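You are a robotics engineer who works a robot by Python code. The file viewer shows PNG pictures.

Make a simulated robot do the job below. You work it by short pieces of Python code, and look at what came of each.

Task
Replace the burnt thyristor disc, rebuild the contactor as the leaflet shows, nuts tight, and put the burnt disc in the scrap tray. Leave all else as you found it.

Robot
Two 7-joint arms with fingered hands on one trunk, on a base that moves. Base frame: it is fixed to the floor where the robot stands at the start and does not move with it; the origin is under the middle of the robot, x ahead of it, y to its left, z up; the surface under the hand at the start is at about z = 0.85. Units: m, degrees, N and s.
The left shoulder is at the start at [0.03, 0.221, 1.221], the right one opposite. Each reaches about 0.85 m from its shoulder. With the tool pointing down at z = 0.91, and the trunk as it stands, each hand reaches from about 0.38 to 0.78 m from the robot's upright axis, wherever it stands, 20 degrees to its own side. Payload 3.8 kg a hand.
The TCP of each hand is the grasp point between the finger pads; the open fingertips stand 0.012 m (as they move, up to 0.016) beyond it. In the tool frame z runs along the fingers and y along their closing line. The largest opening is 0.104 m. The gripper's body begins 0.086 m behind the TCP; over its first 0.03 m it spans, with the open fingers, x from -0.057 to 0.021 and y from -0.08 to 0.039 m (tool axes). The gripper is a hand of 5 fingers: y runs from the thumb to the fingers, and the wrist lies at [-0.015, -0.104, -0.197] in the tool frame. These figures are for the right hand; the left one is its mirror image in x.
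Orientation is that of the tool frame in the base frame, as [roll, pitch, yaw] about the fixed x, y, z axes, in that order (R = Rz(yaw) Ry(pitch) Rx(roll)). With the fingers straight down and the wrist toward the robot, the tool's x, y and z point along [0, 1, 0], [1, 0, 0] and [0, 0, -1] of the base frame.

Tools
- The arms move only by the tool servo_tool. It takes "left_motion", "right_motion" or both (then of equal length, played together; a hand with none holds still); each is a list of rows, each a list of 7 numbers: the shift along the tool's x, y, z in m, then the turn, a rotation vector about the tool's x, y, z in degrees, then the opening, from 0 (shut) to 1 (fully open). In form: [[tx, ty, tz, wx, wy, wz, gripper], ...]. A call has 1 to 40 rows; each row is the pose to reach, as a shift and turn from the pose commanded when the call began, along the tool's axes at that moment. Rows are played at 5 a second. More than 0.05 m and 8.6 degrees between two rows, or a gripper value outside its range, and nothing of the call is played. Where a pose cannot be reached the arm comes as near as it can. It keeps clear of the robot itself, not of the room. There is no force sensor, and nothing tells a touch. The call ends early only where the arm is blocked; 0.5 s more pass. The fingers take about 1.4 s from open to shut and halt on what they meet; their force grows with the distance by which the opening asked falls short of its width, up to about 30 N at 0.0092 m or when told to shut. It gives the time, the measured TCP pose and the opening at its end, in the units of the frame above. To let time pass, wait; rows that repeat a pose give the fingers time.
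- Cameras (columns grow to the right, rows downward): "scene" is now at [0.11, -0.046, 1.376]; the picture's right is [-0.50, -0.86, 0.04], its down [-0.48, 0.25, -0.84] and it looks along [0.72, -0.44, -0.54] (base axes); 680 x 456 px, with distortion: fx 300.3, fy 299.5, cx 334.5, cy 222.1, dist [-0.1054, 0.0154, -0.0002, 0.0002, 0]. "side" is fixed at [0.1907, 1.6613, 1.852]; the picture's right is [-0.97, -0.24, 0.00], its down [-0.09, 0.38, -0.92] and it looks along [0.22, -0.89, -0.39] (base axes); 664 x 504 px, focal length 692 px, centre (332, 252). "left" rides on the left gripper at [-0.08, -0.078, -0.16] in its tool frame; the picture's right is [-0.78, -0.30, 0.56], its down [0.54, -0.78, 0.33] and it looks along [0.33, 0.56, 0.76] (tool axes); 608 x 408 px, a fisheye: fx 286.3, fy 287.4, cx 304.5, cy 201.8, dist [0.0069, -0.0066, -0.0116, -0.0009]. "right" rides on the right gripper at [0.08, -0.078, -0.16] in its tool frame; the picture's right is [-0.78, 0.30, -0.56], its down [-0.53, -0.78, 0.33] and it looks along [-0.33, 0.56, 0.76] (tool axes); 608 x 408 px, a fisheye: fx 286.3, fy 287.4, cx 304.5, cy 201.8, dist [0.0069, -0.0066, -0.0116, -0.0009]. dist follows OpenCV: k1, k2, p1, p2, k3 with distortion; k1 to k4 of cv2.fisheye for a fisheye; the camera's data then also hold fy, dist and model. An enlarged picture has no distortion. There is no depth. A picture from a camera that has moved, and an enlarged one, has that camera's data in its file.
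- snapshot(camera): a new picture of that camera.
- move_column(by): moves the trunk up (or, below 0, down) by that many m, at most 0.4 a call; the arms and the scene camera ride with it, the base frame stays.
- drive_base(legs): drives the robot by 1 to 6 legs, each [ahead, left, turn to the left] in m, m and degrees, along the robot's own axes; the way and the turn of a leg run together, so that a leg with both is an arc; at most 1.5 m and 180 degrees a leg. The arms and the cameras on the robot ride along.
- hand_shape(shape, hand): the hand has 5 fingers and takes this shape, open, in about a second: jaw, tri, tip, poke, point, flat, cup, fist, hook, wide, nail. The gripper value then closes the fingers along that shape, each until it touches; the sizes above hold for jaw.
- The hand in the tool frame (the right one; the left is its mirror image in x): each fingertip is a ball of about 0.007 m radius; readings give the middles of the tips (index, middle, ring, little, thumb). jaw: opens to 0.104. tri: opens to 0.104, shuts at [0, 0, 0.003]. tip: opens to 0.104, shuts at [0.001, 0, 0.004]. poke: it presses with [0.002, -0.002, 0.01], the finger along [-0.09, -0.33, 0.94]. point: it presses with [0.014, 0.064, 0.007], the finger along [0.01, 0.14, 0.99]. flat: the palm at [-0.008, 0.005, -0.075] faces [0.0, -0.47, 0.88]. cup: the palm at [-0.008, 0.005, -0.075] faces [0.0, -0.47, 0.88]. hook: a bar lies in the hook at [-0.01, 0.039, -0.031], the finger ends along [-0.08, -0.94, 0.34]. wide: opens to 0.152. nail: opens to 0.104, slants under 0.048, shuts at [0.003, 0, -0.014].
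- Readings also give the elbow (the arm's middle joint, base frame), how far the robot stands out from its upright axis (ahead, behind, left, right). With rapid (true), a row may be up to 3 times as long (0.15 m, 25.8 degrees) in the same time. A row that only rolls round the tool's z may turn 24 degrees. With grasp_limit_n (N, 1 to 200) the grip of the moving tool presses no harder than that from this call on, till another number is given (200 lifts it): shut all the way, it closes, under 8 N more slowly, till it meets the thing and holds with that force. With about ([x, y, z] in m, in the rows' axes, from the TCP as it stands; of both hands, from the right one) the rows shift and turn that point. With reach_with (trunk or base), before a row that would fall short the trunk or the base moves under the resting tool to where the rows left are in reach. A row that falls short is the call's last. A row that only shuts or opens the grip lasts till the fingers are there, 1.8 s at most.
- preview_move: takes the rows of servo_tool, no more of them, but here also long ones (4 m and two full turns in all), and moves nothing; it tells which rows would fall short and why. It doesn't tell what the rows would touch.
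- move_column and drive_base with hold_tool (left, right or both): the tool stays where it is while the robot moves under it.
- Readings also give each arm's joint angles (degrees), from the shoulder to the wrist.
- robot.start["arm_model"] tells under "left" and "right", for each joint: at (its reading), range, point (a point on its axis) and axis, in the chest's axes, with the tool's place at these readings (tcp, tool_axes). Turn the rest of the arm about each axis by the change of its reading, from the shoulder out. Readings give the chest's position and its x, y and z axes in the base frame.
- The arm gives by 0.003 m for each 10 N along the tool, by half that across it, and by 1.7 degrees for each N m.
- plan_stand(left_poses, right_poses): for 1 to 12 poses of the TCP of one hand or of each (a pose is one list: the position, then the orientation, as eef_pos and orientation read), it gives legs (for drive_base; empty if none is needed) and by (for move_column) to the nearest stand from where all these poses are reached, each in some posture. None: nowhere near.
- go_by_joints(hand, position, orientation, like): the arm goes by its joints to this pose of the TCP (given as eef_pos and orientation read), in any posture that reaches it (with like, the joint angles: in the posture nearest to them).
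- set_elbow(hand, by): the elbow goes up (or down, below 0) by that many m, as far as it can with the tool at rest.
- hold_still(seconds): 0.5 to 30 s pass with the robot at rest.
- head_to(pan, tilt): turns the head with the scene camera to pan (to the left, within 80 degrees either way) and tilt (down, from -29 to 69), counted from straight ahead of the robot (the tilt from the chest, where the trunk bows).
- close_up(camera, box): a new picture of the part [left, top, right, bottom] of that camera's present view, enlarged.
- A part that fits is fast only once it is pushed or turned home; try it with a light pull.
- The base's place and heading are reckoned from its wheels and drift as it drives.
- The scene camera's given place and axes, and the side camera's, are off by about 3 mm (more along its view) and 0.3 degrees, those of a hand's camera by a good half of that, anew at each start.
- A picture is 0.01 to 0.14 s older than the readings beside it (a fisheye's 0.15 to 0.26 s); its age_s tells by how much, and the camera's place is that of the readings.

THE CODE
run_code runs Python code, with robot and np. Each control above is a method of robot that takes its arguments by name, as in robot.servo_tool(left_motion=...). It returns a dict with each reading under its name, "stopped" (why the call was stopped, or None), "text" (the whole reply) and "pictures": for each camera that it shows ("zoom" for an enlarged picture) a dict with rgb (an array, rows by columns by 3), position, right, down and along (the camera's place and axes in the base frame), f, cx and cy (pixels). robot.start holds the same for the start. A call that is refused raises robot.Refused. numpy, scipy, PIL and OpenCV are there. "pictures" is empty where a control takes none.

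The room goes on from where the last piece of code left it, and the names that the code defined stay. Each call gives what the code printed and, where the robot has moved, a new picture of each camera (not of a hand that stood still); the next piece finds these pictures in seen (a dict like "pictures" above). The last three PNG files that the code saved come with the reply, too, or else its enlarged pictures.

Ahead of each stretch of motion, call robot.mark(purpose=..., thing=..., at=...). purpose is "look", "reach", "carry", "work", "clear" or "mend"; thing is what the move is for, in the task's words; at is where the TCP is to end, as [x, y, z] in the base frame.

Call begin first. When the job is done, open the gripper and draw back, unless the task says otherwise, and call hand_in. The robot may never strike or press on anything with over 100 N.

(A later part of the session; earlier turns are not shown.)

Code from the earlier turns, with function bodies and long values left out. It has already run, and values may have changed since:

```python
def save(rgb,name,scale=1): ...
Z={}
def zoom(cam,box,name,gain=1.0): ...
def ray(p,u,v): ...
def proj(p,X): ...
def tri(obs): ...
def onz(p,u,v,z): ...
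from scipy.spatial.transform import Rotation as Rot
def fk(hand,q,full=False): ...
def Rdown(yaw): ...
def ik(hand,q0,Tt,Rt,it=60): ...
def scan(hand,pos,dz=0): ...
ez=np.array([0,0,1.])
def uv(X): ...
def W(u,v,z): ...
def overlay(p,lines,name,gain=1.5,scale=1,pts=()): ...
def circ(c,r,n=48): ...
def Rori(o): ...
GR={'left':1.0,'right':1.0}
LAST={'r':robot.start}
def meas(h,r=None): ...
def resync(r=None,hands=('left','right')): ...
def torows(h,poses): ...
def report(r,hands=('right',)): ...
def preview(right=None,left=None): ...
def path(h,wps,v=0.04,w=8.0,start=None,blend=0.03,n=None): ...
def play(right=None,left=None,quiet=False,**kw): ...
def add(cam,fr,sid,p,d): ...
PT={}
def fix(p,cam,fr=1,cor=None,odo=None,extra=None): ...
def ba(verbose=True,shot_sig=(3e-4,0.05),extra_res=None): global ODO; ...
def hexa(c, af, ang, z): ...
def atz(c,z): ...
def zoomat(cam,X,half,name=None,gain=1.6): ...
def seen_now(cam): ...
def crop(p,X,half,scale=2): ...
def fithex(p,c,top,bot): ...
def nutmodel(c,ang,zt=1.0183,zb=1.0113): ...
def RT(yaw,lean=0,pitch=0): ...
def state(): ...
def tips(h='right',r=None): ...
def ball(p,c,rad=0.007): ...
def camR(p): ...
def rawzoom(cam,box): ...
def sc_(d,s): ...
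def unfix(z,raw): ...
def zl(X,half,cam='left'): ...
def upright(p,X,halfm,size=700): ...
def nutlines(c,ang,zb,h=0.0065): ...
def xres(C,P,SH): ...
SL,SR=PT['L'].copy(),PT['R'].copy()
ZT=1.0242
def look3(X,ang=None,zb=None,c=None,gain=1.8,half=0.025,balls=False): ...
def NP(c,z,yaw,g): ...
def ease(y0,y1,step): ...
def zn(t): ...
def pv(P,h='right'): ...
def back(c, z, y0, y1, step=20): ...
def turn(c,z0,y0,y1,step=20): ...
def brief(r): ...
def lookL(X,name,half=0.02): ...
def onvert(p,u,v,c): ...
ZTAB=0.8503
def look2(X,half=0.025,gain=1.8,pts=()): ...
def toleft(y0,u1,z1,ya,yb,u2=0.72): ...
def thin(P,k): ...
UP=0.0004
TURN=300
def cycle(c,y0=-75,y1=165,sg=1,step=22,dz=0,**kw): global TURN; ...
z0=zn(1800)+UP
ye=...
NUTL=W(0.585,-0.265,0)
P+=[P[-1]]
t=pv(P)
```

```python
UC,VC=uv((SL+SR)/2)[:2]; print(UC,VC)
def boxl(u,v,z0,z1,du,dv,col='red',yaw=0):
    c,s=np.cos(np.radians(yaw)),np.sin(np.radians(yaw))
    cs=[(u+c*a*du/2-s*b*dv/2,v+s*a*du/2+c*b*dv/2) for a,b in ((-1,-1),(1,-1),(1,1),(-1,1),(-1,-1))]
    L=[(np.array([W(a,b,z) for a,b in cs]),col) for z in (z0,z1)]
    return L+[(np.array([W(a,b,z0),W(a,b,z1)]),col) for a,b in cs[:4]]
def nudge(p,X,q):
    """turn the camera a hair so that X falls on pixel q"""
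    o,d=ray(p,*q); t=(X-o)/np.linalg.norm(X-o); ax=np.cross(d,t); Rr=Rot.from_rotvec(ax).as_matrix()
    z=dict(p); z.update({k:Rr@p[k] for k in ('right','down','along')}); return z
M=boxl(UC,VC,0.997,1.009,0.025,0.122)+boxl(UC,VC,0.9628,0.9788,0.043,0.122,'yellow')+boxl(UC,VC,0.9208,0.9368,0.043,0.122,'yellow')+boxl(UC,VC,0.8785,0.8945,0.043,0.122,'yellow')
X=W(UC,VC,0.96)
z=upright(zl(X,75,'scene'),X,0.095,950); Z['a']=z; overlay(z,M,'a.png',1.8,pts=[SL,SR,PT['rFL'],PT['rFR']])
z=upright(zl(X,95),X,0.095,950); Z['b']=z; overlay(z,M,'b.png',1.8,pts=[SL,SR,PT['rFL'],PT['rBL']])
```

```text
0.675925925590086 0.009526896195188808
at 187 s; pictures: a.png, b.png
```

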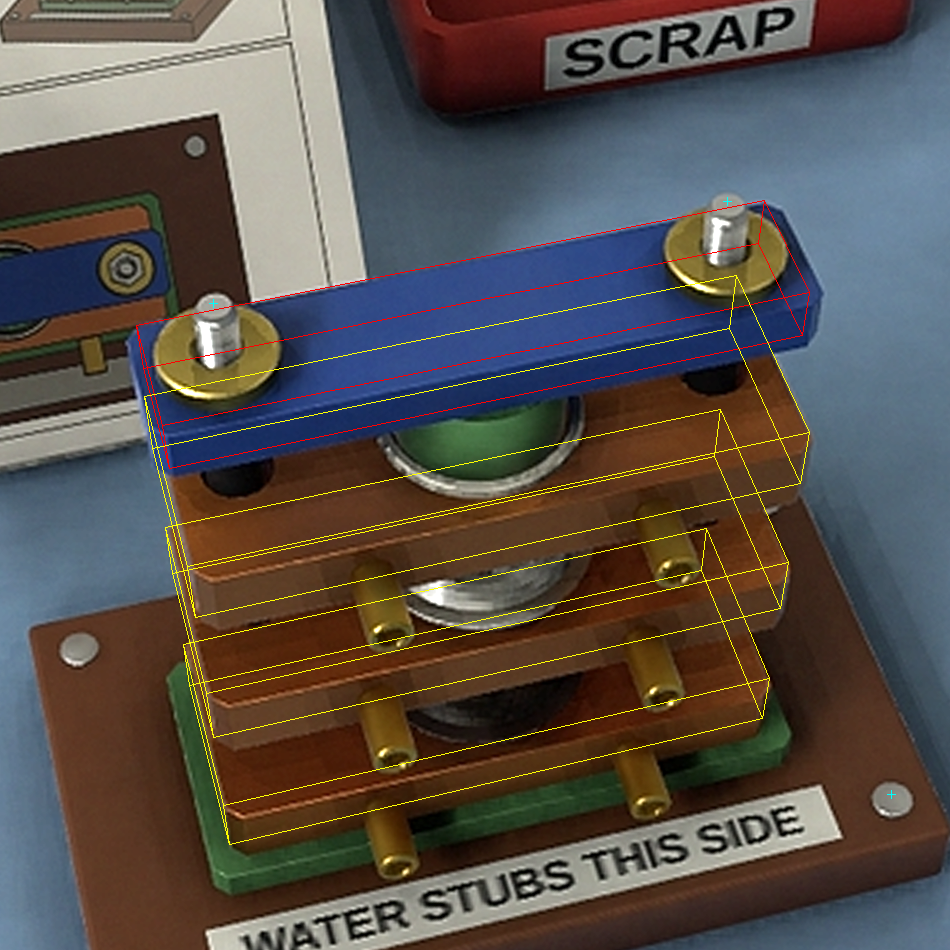

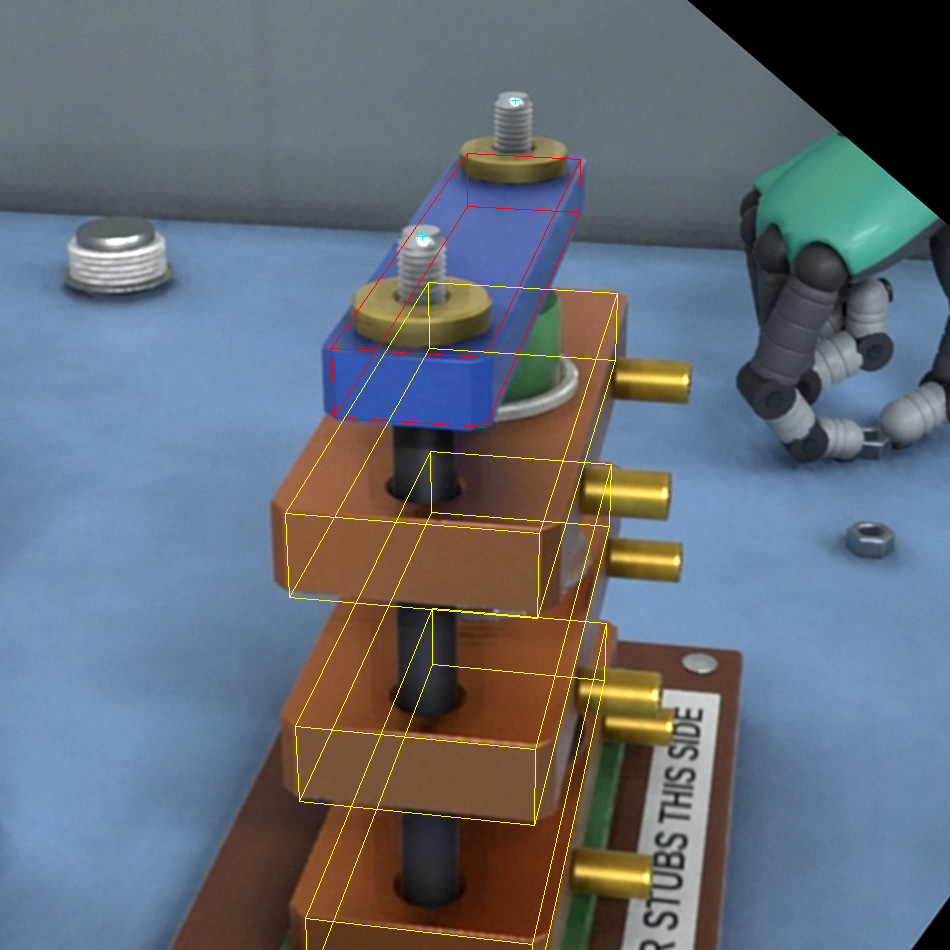

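```python
robot.mark(purpose='clear',thing='left nut',at=list(NP(NUTL,0.885,30,0)[0]))
r=play(right=[NP(NUTL,ZTAB+0.0012,30,0.25),NP(NUTL,ZTAB+0.012,30,0.25),NP(NUTL+W(0.01,0,0),ZTAB+0.04,27,0.3)],quiet=True)
def TP(u,v,z,g,yaw=0,lean=0,sp=None):
    p=(W(u,v,z),RT(yaw,lean),g); return p if sp is None else p+(sp,)
ZBAR=1.007; VB=VC+0.003
robot.mark(purpose='reach',thing='blue clamp bar',at=list(W(UC,VB,ZBAR)))
r=robot.hand_shape(shape='jaw',hand='right'); LAST['r']=r; GR['right']=1.0
P=path('right',[TP(0.71,-0.2,0.94,0.8,12),TP(0.715,-0.10,1.055,0.6,3),TP(UC+0.003,VB-0.01,1.06,0.46),TP(UC,VB,1.035,0.44),TP(UC,VB,ZBAR,0.44,sp=0.012)],v=0.04)
P+=[P[-1]]
t=pv(P); print(len(P),t)
if t.startswith('every'):
    r=play(right=P); print(r['right_fingertips'])
    look3(W(UC,VC,1.03),half=0.085,balls=True)
```

```text
16 every row is in reach
t 192.9 stopped None out [0.501, 0.367, 0.517, 0.497]
right uvz [0.6782 0.0126 1.0053] err mm [ 2.2709  0.0367 -1.7   ] rot err [ 0.2  -0.2  -0.29] w 0.0453 q [109.2, 52.2, -108.1, 134.1, 54.8, -75.4, 88.2] elbow [ 0.4892 -0.3137  1.2626]
[[0.0057, 0.0299, 0.0035], [-0.0112, 0.03, 0.0048], [-0.0268, 0.03, -0.0001], [-0.042, 0.033, -0.0124], [-0.0008, -0.0291, 0.0035]]
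at 193 s; pictures: scene, right, side, a.png, b.png, c.png
```

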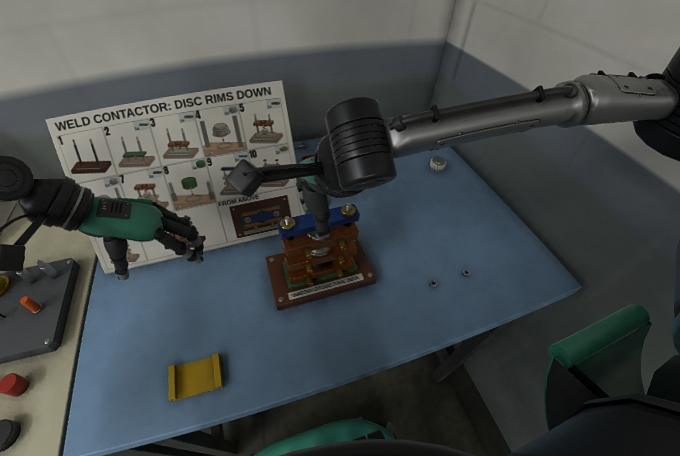

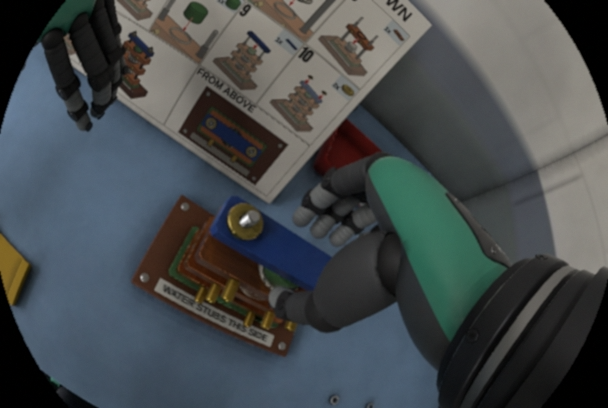

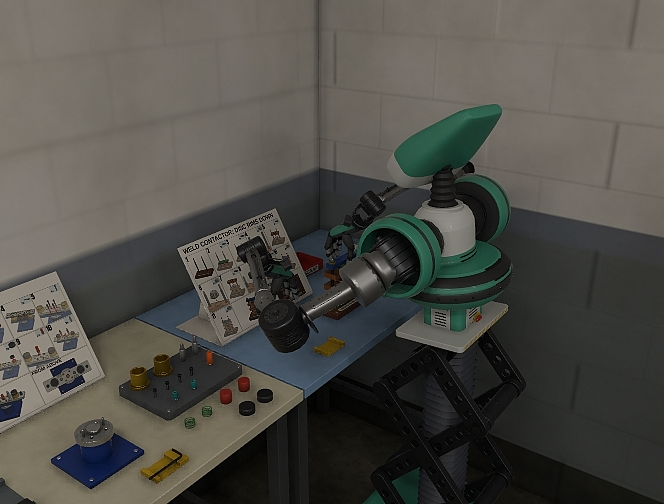

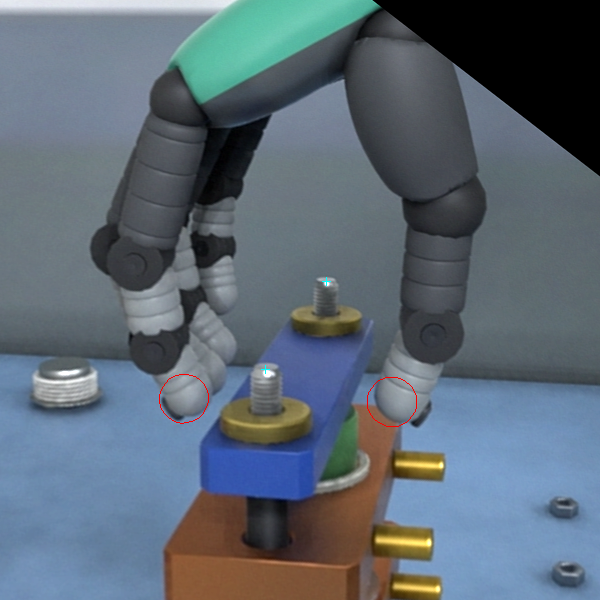

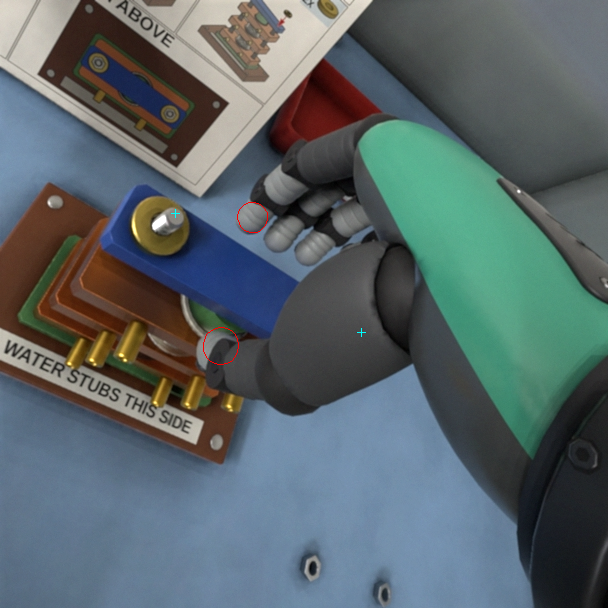

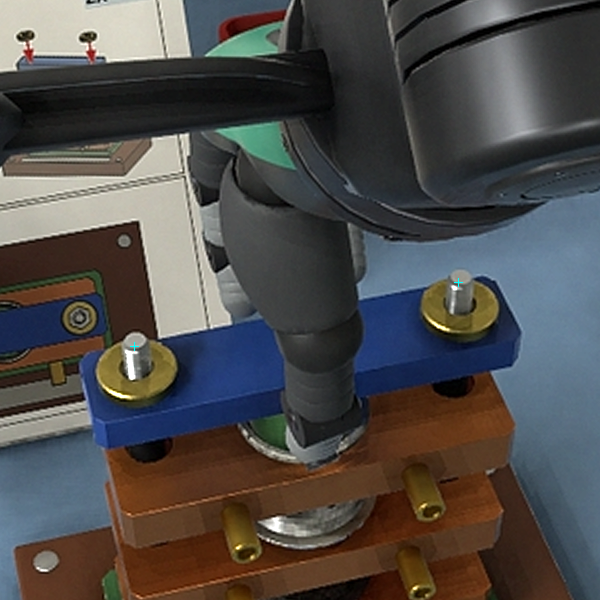

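```python
UB=UC-0.0018; ZBAR=1.008; GB=0.205
robot.mark(purpose='carry',thing='blue clamp bar with its washers',at=list(W(0.79,-0.33,0.861)))
r=play(right=[TP(UB,VB,ZBAR,0.36),TP(UB,VB,ZBAR,0.30),TP(UB,VB,ZBAR,GB),TP(UB,VB,ZBAR,GB)],grasp_limit_n=200); print(r['right_fingertips'])
r=play(right=[TP(UB,VB,ZBAR+d,GB) for d in (0.002,0.005,0.009,0.009)]); print(r['right_fingertips'])
look3(W(UC,VC,1.015),half=0.075)
```

```text
t 194.6 stopped None out [0.501, 0.367, 0.516, 0.497]
right uvz [0.6764 0.0137 1.0064] err mm [ 2.3004  1.1299 -1.6   ] rot err [-0.   -0.2  -0.39] w 0.0238 q [109.3, 52.4, -108.0, 134.5, 54.8, -75.6, 88.2] elbow [ 0.4856 -0.3168  1.2657]
[[0.0067, 0.0199, 0.0044], [-0.0115, 0.0198, 0.0033], [-0.0287, 0.0187, 0.0], [-0.0434, 0.0172, -0.0121], [0.0003, -0.0184, 0.0019]]
t 195.5 stopped None out [0.502, 0.367, 0.517, 0.497]
right uvz [0.6754 0.0131 1.015 ] err mm [ 1.2357  0.5674 -2.    ] rot err [-0.   -0.1  -0.19] w 0.0239 q [110.0, 52.7, -107.0, 134.8, 56.2, -76.4, 87.9] elbow [ 0.4854 -0.3175  1.2644]
[[0.0067, 0.0199, 0.0044], [-0.0106, 0.02, 0.0039], [-0.0268, 0.0197, 0.0004], [-0.0436, 0.0172, -0.0127], [0.0, -0.0199, 0.0033]]
at 196 s; pictures: scene, right, side, a.png, b.png, c.png
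```

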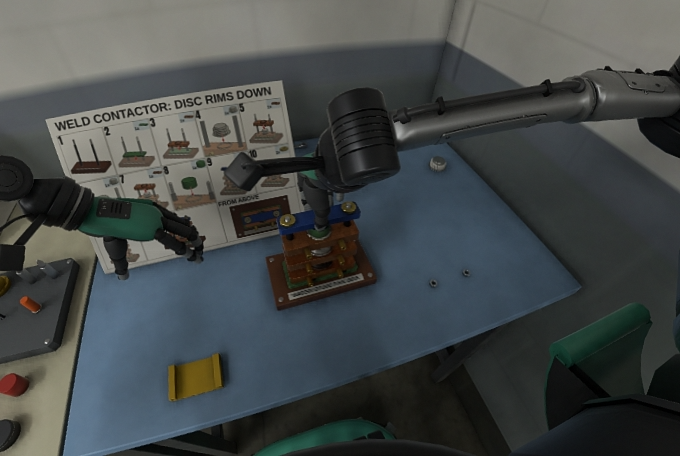

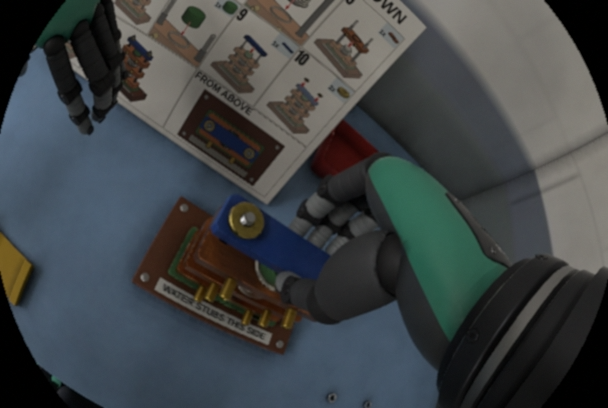

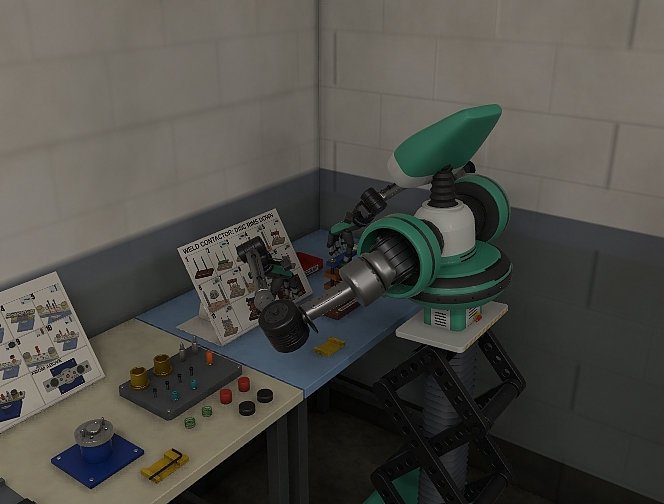

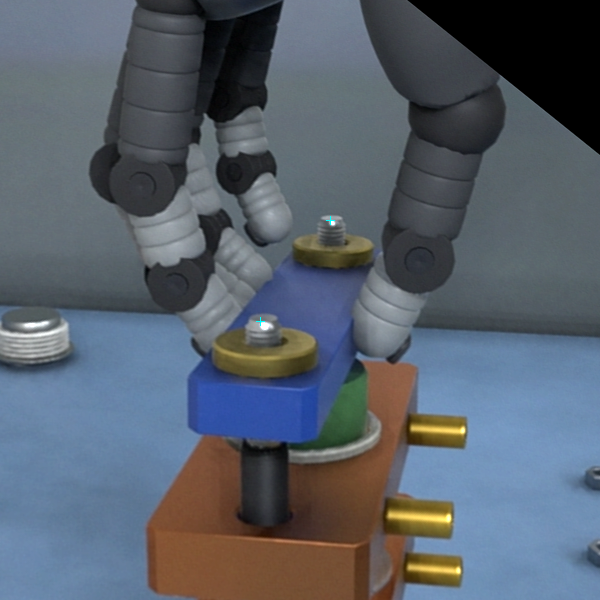

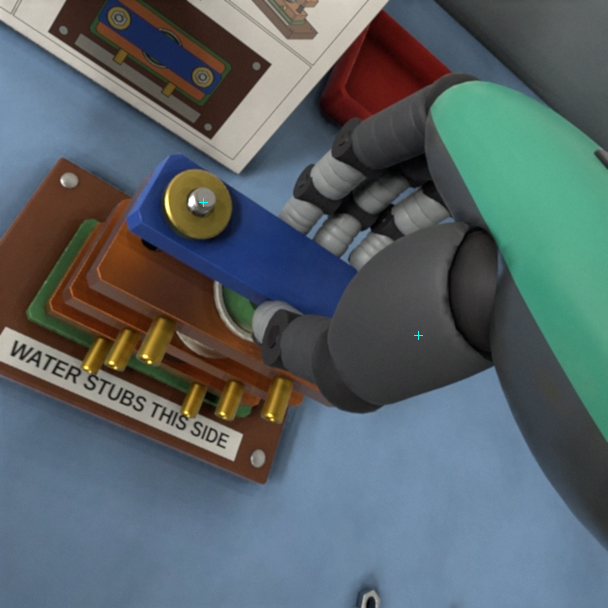

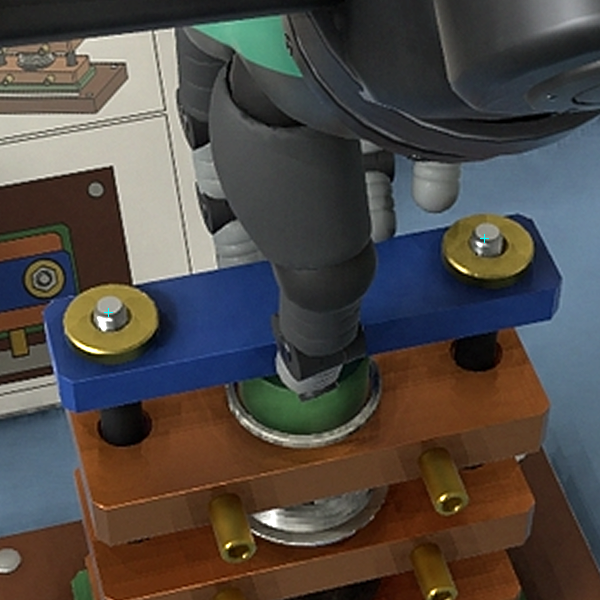

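```python
r=play(right=[TP(UB,VB,ZBAR+d,GB) for d in (0.013,0.019,0.025,0.031,0.037,0.04,0.04)]); print(r['right_fingertips'])
look3(W(UC,VC,1.03),half=0.075)
```

```text
t 197.0 stopped None out [0.502, 0.367, 0.517, 0.498]
right uvz [0.6756 0.0122 1.047 ] err mm [ 1.4967 -0.2998 -1.    ] rot err [ 0.   -0.2   0.11] w 0.0193 q [114.6, 53.0, -104.7, 134.5, 62.7, -77.8, 85.5] elbow [ 0.4814 -0.3155  1.2807]
[[0.0066, 0.0169, 0.0049], [-0.0109, 0.0176, 0.0038], [-0.0272, 0.0178, -0.0002], [-0.0433, 0.0201, -0.0123], [-0.0003, -0.0171, 0.003]]
at 197 s; pictures: scene, right, side, a.png, b.png, c.png
```

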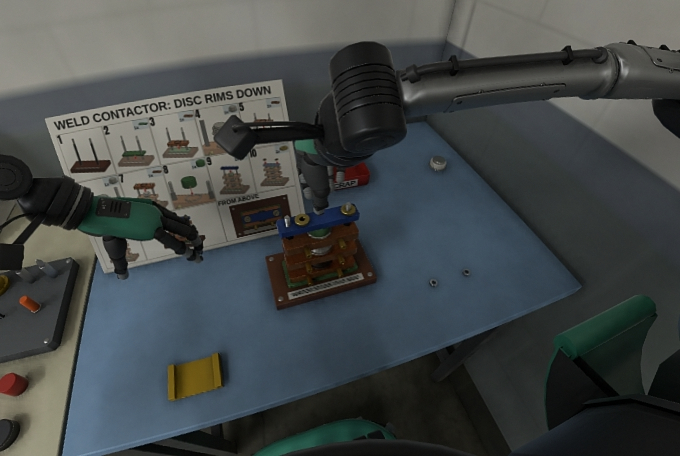

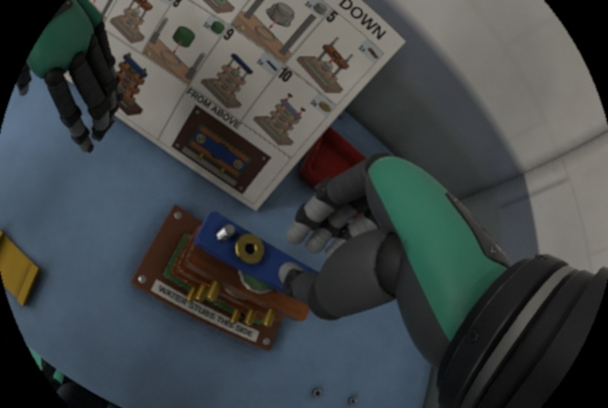

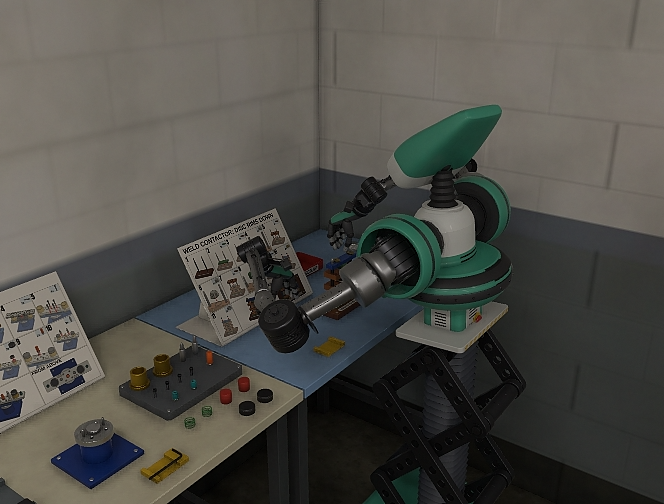

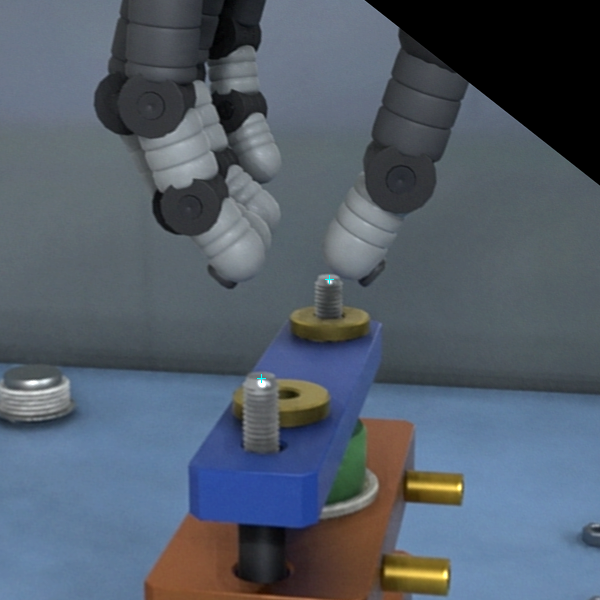

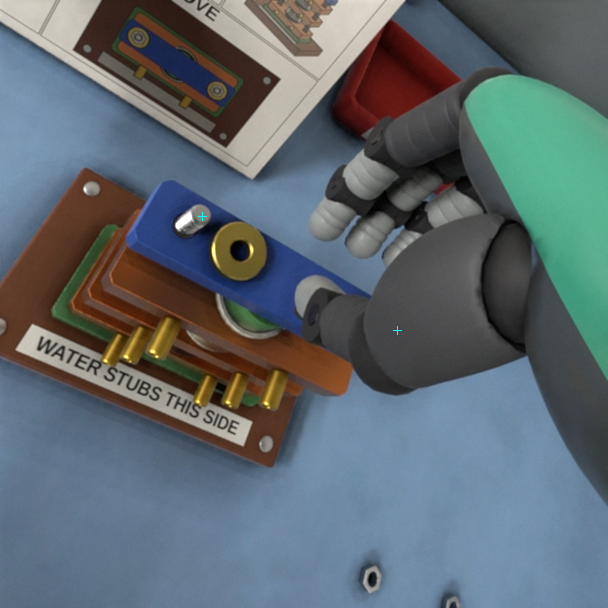

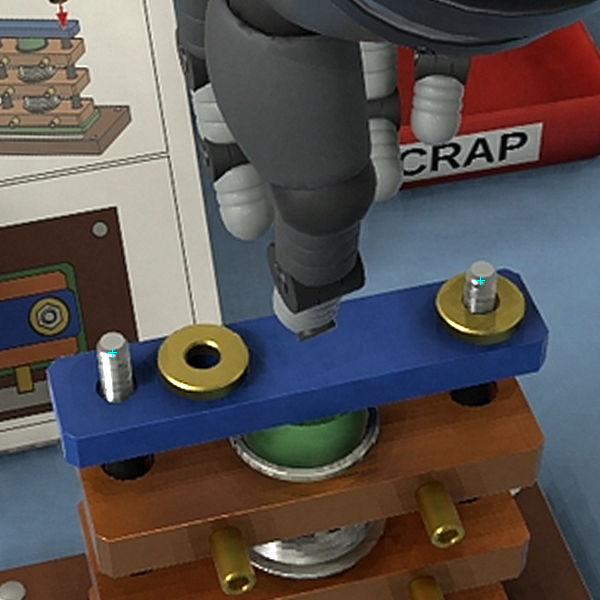

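```python
za=nudge(Z['a'],SL,(261,376)); zc=nudge(Z['c'],SL,(111,343))
print(proj(za,SR),proj(zc,SR))
z1=upright(zl(W(UC,0.04,1.012),22,'scene'),W(UC,0.04,1.012),0.035,700); overlay(z1,[],'a.png',1.8,pts=[SL]); 
z2=upright(zl(W(UC,0.0,1.012),45),W(UC,0.0,1.010),0.04,800); overlay(z2,[],'b.png',1.8,pts=[SL,SR])
print(proj(z1,SL),proj(z2,[SL,SR]))
```

```text
[[329.454  276.8011]] [[478.2347 270.8443]]
[[172.9238 288.3034]] [[282.6726 433.2941]
 [460.5588 174.6374]]
at 197 s; pictures: a.png, b.png
```

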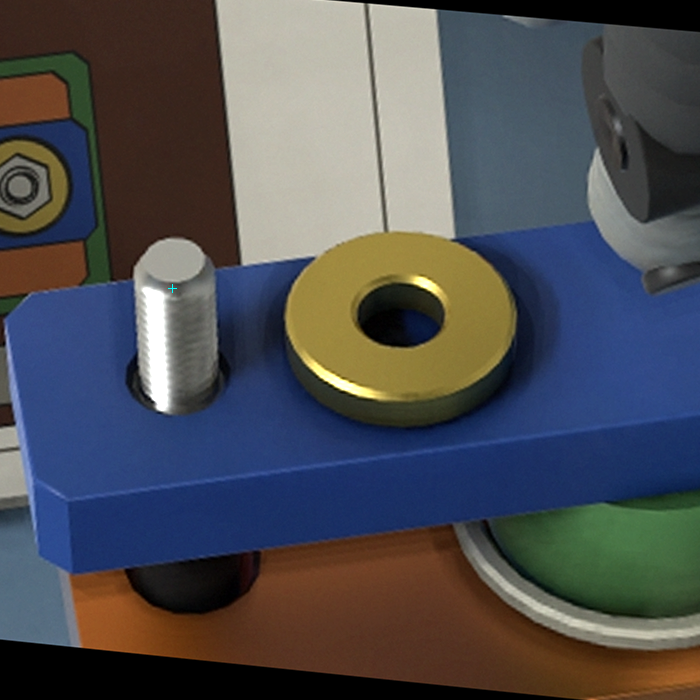

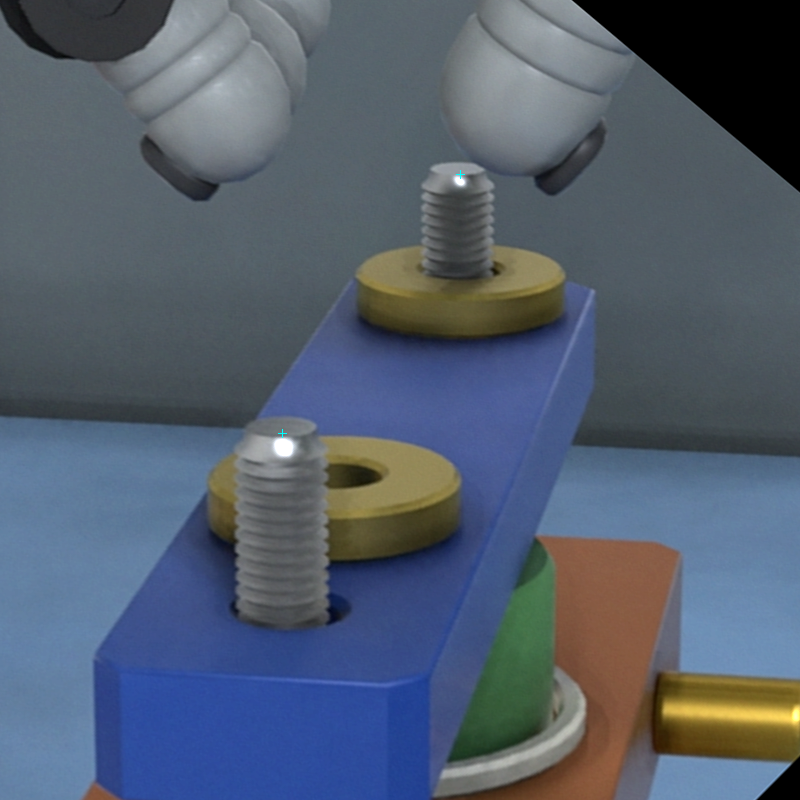

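```python
z1n=nudge(z1,SL,(174,260)); z2n=nudge(z2,SL,(281,427))
WLp,e=tri([(z1n,401,311),(z2n,336,473)]); print(uv(WLp),e, proj(z2n,SR))
print('right washer top',onvert(z2n,461,267,SR))
ZB=WLp[2]-0.004
robot.mark(purpose='mend',thing='left washer',at=list(NP(WLp,ZB+0.001,30,0)[0]))
r=robot.hand_shape(shape='nail',hand='right'); LAST['r']=r; GR['right']=1.0
OFF=W(-0.001,0,0.0)
P=path('right',[NP(WLp+OFF,1.045,28,0.32),NP(WLp+OFF,1.03,30,0.31),NP(WLp+OFF,ZB+0.003,30,0.31)+(0.008,)],v=0.02); P+=[P[-1]]
r=play(right=P); print(r['right_fingertips'])
look3(WLp,half=0.035)
```

```text
[0.6756 0.035  1.0129] [0.0, 0.0] [[458.9083 168.3306]]
right washer top (np.float64(1.0131009053235815), np.float64(0.00028474531314070687))
t 200.4 stopped None out [0.501, 0.367, 0.516, 0.518]
right uvz [0.6784 0.0332 1.004 ] err mm [ 1.224  -0.3639 -0.9267] rot err [ 0.1  -0.2   0.21] w 0.032 q [106.5, 57.4, -107.2, 131.1, 61.2, -55.5, 54.0] elbow [ 0.4664 -0.3331  1.2537]
[[0.0017, 0.0227, -0.0137], [-0.0093, -0.0036, -0.0466], [-0.0253, -0.0072, -0.055], [-0.0361, -0.009, -0.0621], [0.0024, -0.0239, -0.015]]
at 200 s; pictures: scene, right, side, a.png, b.png, c.png
```

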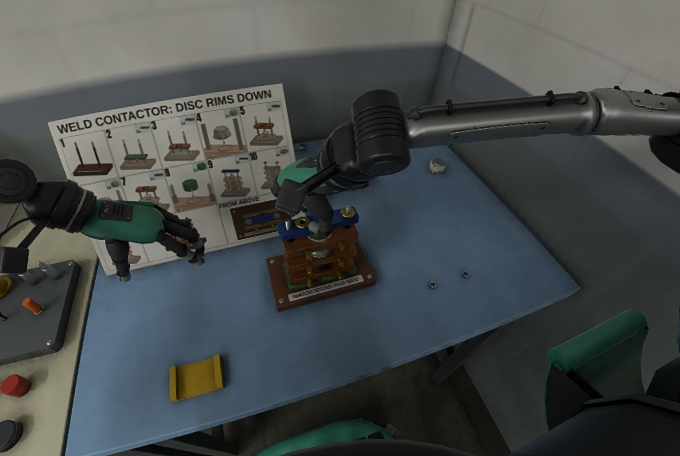

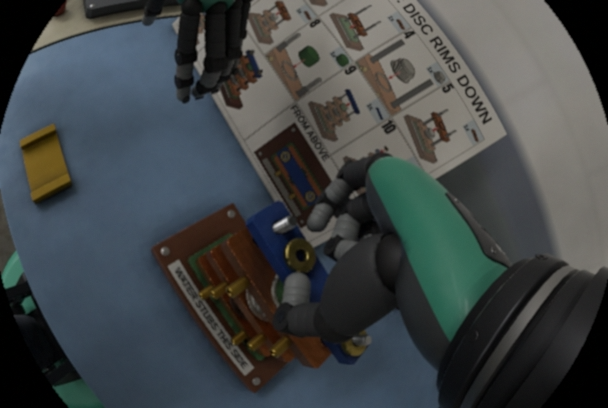

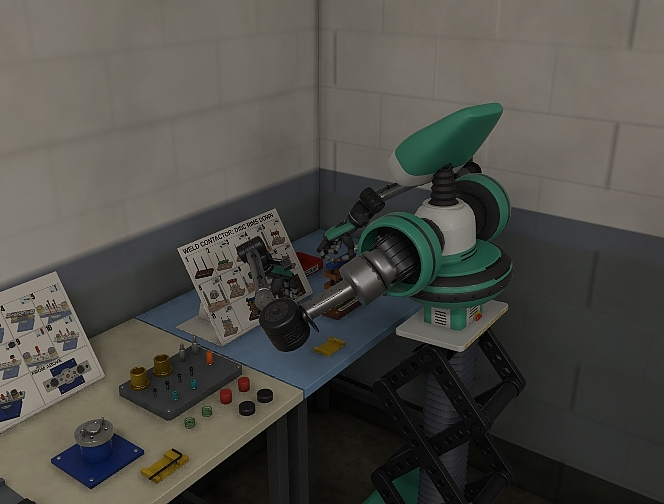

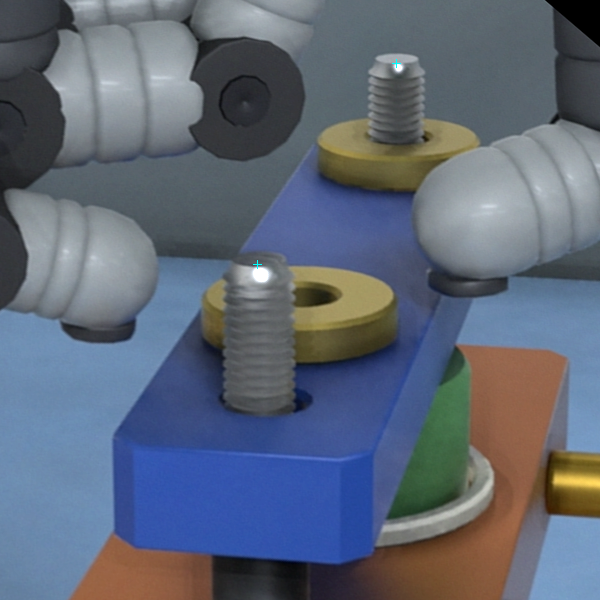

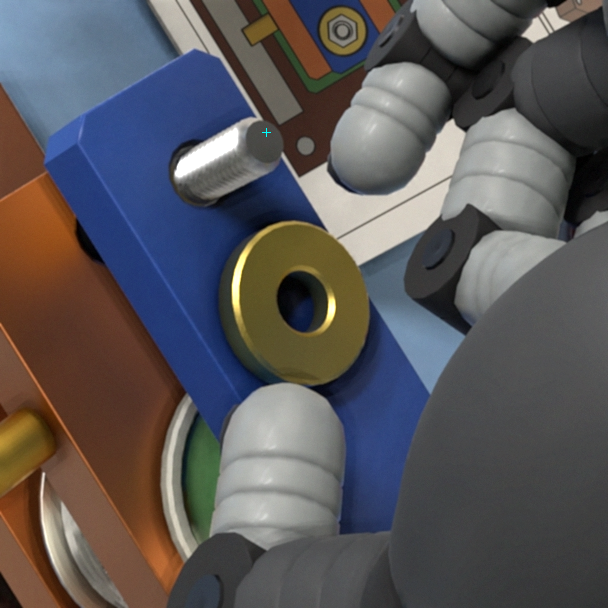

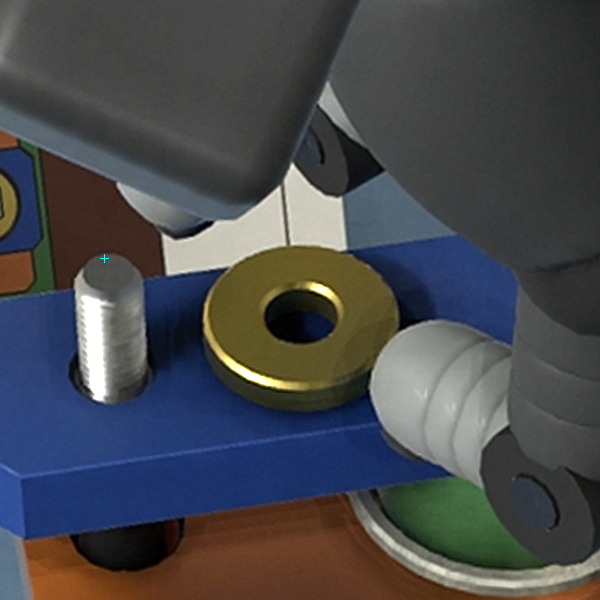

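```python
OFF=W(-0.002,0,0); zz=ZB+0.0017
WASHL=W(0.665,-0.285,0); WASHR=W(0.665,-0.345,0)
robot.mark(purpose='carry',thing='left washer',at=list(NP(WASHL,ZTAB,15,0)[0]))
r=play(right=[NP(WLp+OFF,zz,30,0.31),NP(WLp+OFF,zz,30,0)],grasp_limit_n=7,quiet=True); print(r['right_gripper_width'])
r=play(right=[NP(WLp+OFF,zz+d,30,0) for d in (0.003,0.009,0.016,0.024,0.028,0.028)]); print(r['right_fingertips'])
look3(WLp+0.018*ez,half=0.035)
```

```text
0.0169
t 203.4 stopped None out [0.501, 0.367, 0.516, 0.518]
right uvz [0.6774 0.0321 1.0298] err mm [ 1.1714 -1.4649 -1.8267] rot err [ 0.1  -0.2   0.21] w 0.0162 q [108.9, 57.9, -104.4, 131.5, 66.2, -57.9, 52.1] elbow [ 0.4636 -0.3334  1.2623]
[[0.0027, 0.0151, -0.0134], [-0.0088, -0.0025, -0.0596], [-0.0244, -0.0043, -0.0651], [-0.036, -0.0051, -0.0703], [0.0033, -0.0169, -0.0148]]
at 203 s; pictures: scene, right, side, a.png, b.png, c.png
```

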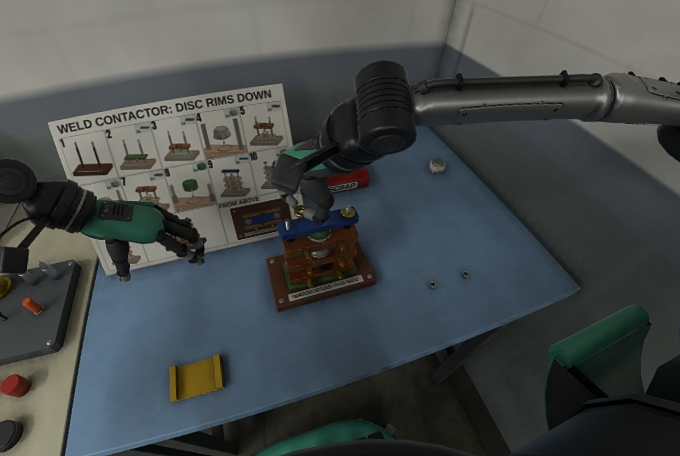

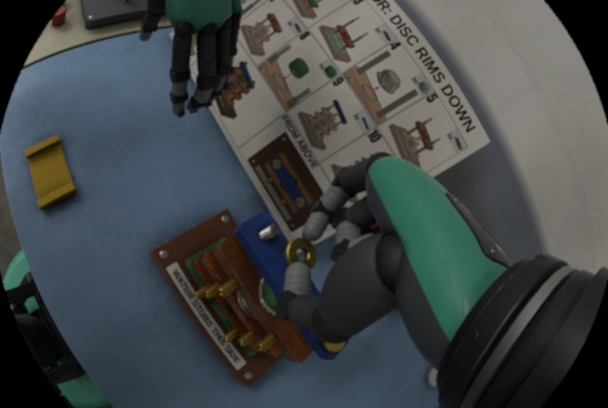

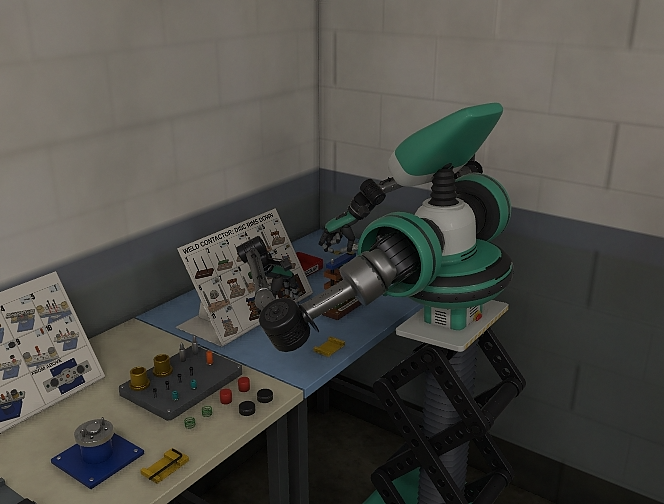

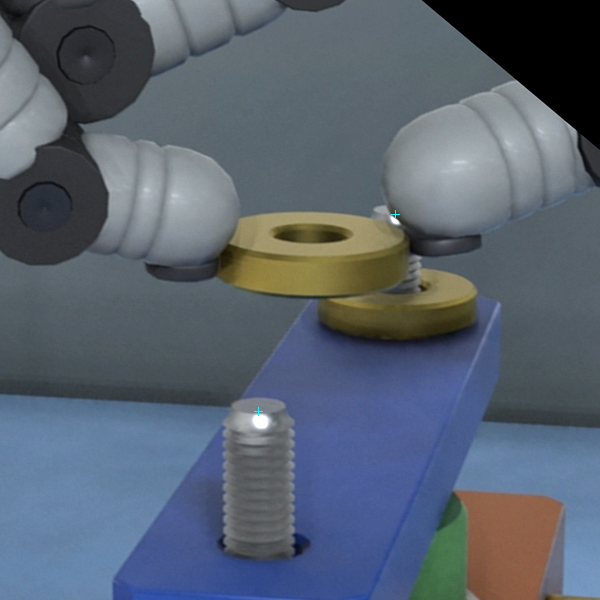

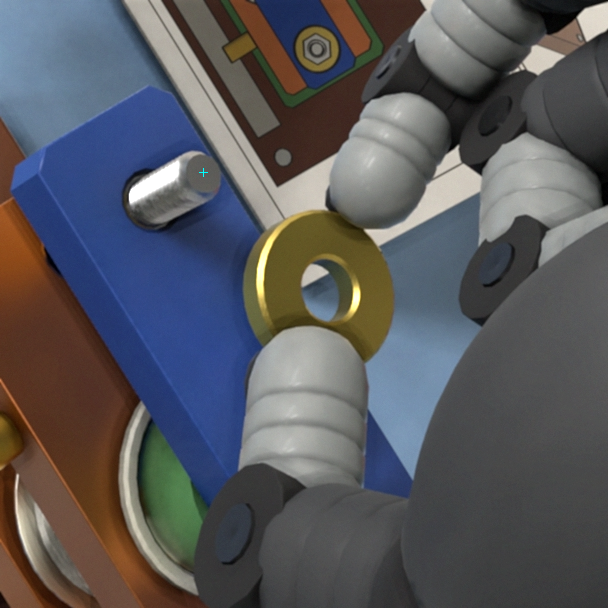

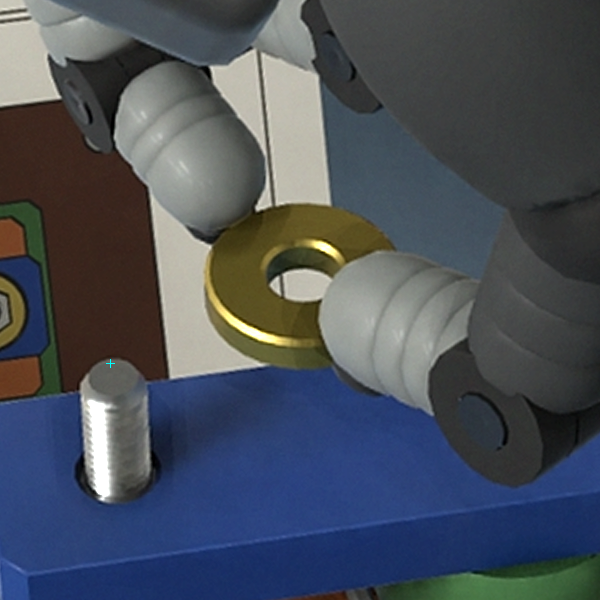

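```python
P=path('right',[NP(W(0.685,-0.03,0),1.052,28,0),NP(W(0.69,-0.14,0),1.035,24,0),NP(W(0.675,-0.25,0),0.95,18,0),NP(WASHL,0.885,15,0),NP(WASHL,ZTAB+0.01,15,0)+(0.015,),NP(WASHL,ZTAB+0.0008,15,0)+(0.005,)],v=0.035); P+=[P[-1]]
t=pv(P); print(len(P),t); assert t.startswith('every')
r=play(right=P); 
z=upright(zl(atz(WASHL,ZTAB),20,'scene'),atz(WASHL,ZTAB+0.004),0.03,600); overlay(z,[],'d.png',1.8)
assert 0.012<r['right_gripper_width']<0.022
robot.mark(purpose='reach',thing='right washer',at=list(NP(SR,ZB+0.001,15,0)[0]))
OFF=W(-0.0013,0,0)
P=[NP(WASHL,ZTAB+0.0008,15,0.31)]
P+=path('right',[NP(WASHL,ZTAB+0.02,15,0.31)+(0.02,),NP(W(0.72,-0.19,0),0.93,15,0.31),NP(W(0.71,-0.11,0),1.045,15,0.31),NP(SR+OFF,1.045,15,0.31),NP(SR+OFF,1.028,15,0.31)+(0.02,),NP(SR+OFF,ZB+0.003,15,0.31)+(0.008,)],v=0.04,start=P[-1]); P+=[P[-1]]
t=pv(P); print(len(P),t); assert t.startswith('every')
r=play(right=P); print(r['right_fingertips'])
X=atz(SR,ZB+0.004)
z=lookL(X,'a',0.035); z=zoomat('right',X,60,'b',1.8)
```

```text
17 every row is in reach
t 207.3 stopped None out [0.501, 0.367, 0.517, 0.575]
right uvz [ 0.6682 -0.288   0.8461] err mm [ 1.0827 -1.0172  2.    ] rot err [-0.4  -0.1   0.01] w 0.0164 q [94.0, 95.3, -120.4, 111.1, 72.7, -24.5, 7.7] elbow [ 0.2907 -0.3934  1.203 ]
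16 every row is in reach
t 211.4 stopped None out [0.501, 0.367, 0.516, 0.552]
right uvz [ 0.6777 -0.0417  1.005 ] err mm [ 1.0801 -1.1595  0.0733] rot err [-0.   -0.1  -0.09] w 0.0331 q [106.7, 69.7, -107.2, 135.8, 57.5, -61.6, 60.3] elbow [ 0.4162 -0.3646  1.2397]
[[0.0017, 0.023, -0.0138], [-0.0089, -0.004, -0.0479], [-0.025, -0.007, -0.0567], [-0.0371, -0.008, -0.0619], [0.0014, -0.0242, -0.0153]]
at 211 s; pictures: scene, right, side, d.png, a.png, b.png
```

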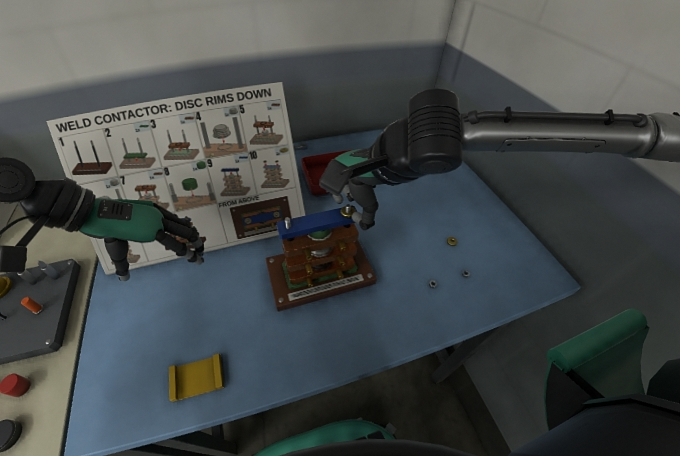

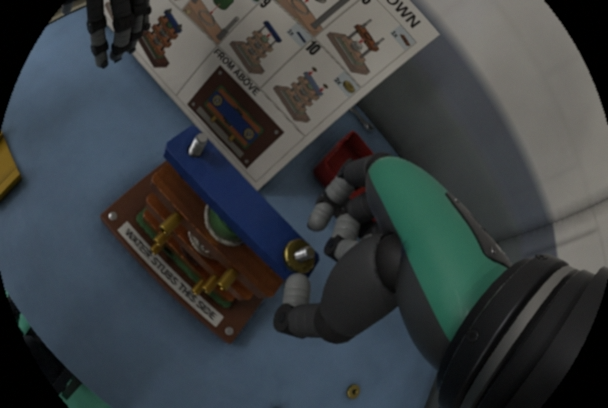

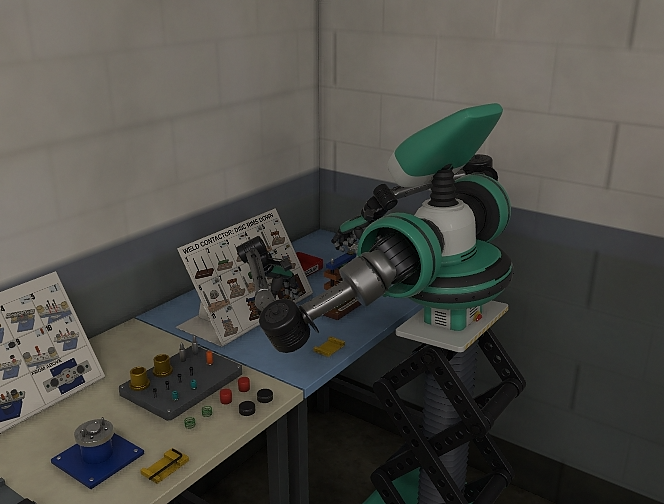

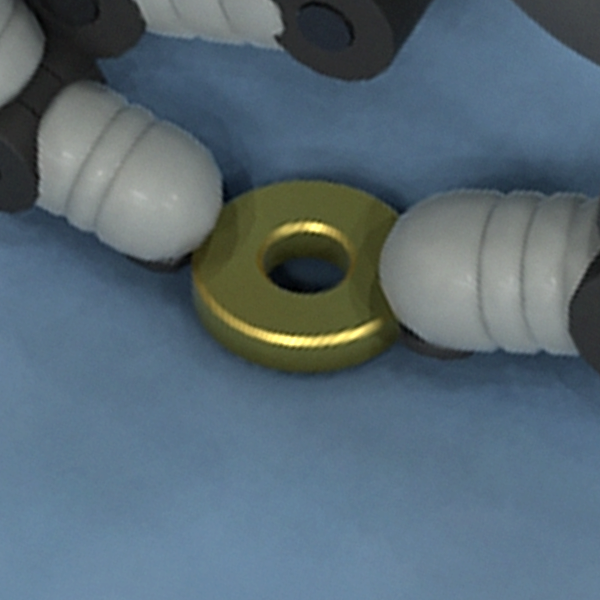

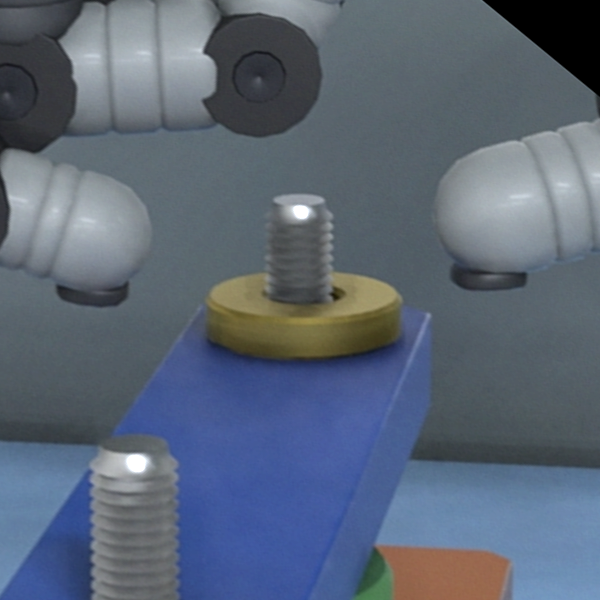

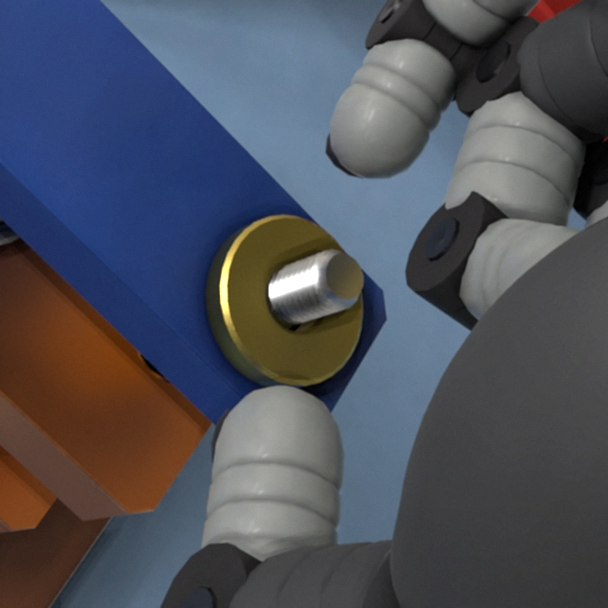

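```python
z=lookL(X,'a',0.035); print(robot.snapshot(camera='left')['pictures']['left']['age_s'])
```

```text
0.195
at 211 s; pictures: a.png
```

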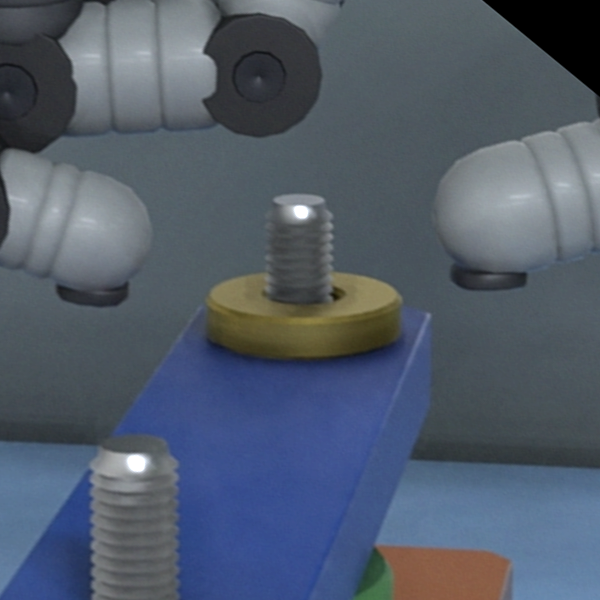

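```python
OFF=W(-0.002,0.0005,0); zz=ZB+0.0006
robot.mark(purpose='carry',thing='right washer',at=list(NP(WASHR,ZTAB,15,0)[0]))
r=play(right=[NP(SR+OFF,zz,15,0.29),NP(SR+OFF,zz,15,0)],grasp_limit_n=7,quiet=True); print(r['right_gripper_width'])
z=lookL(X,'c',0.035)
assert r['right_gripper_width']<0.0205
r=play(right=[NP(SR+OFF,zz+d,15,0) for d in (0.002,0.005,0.009,0.013,0.017,0.022,0.026,0.026)]); print(r['right_fingertips'])
z=lookL(X+0.012*ez,'a',0.035); z=zoomat('right',X+0.02*ez,60,'b',1.8)
```

```text
0.0159
t 214.8 stopped None out [0.501, 0.367, 0.516, 0.552]
right uvz [ 0.6768 -0.0391  1.029 ] err mm [0.8133 0.8635 0.4733] rot err [-0.1   0.   -0.09] w 0.0154 q [108.7, 70.1, -104.4, 136.1, 62.1, -63.9, 58.5] elbow [ 0.4137 -0.3651  1.2465]
[[0.0029, 0.0145, -0.0131], [-0.0088, -0.002, -0.059], [-0.0242, -0.0046, -0.0659], [-0.0375, -0.0059, -0.0698], [0.0025, -0.0168, -0.0145]]
at 215 s; pictures: scene, right, side, c.png, a.png, b.png
```

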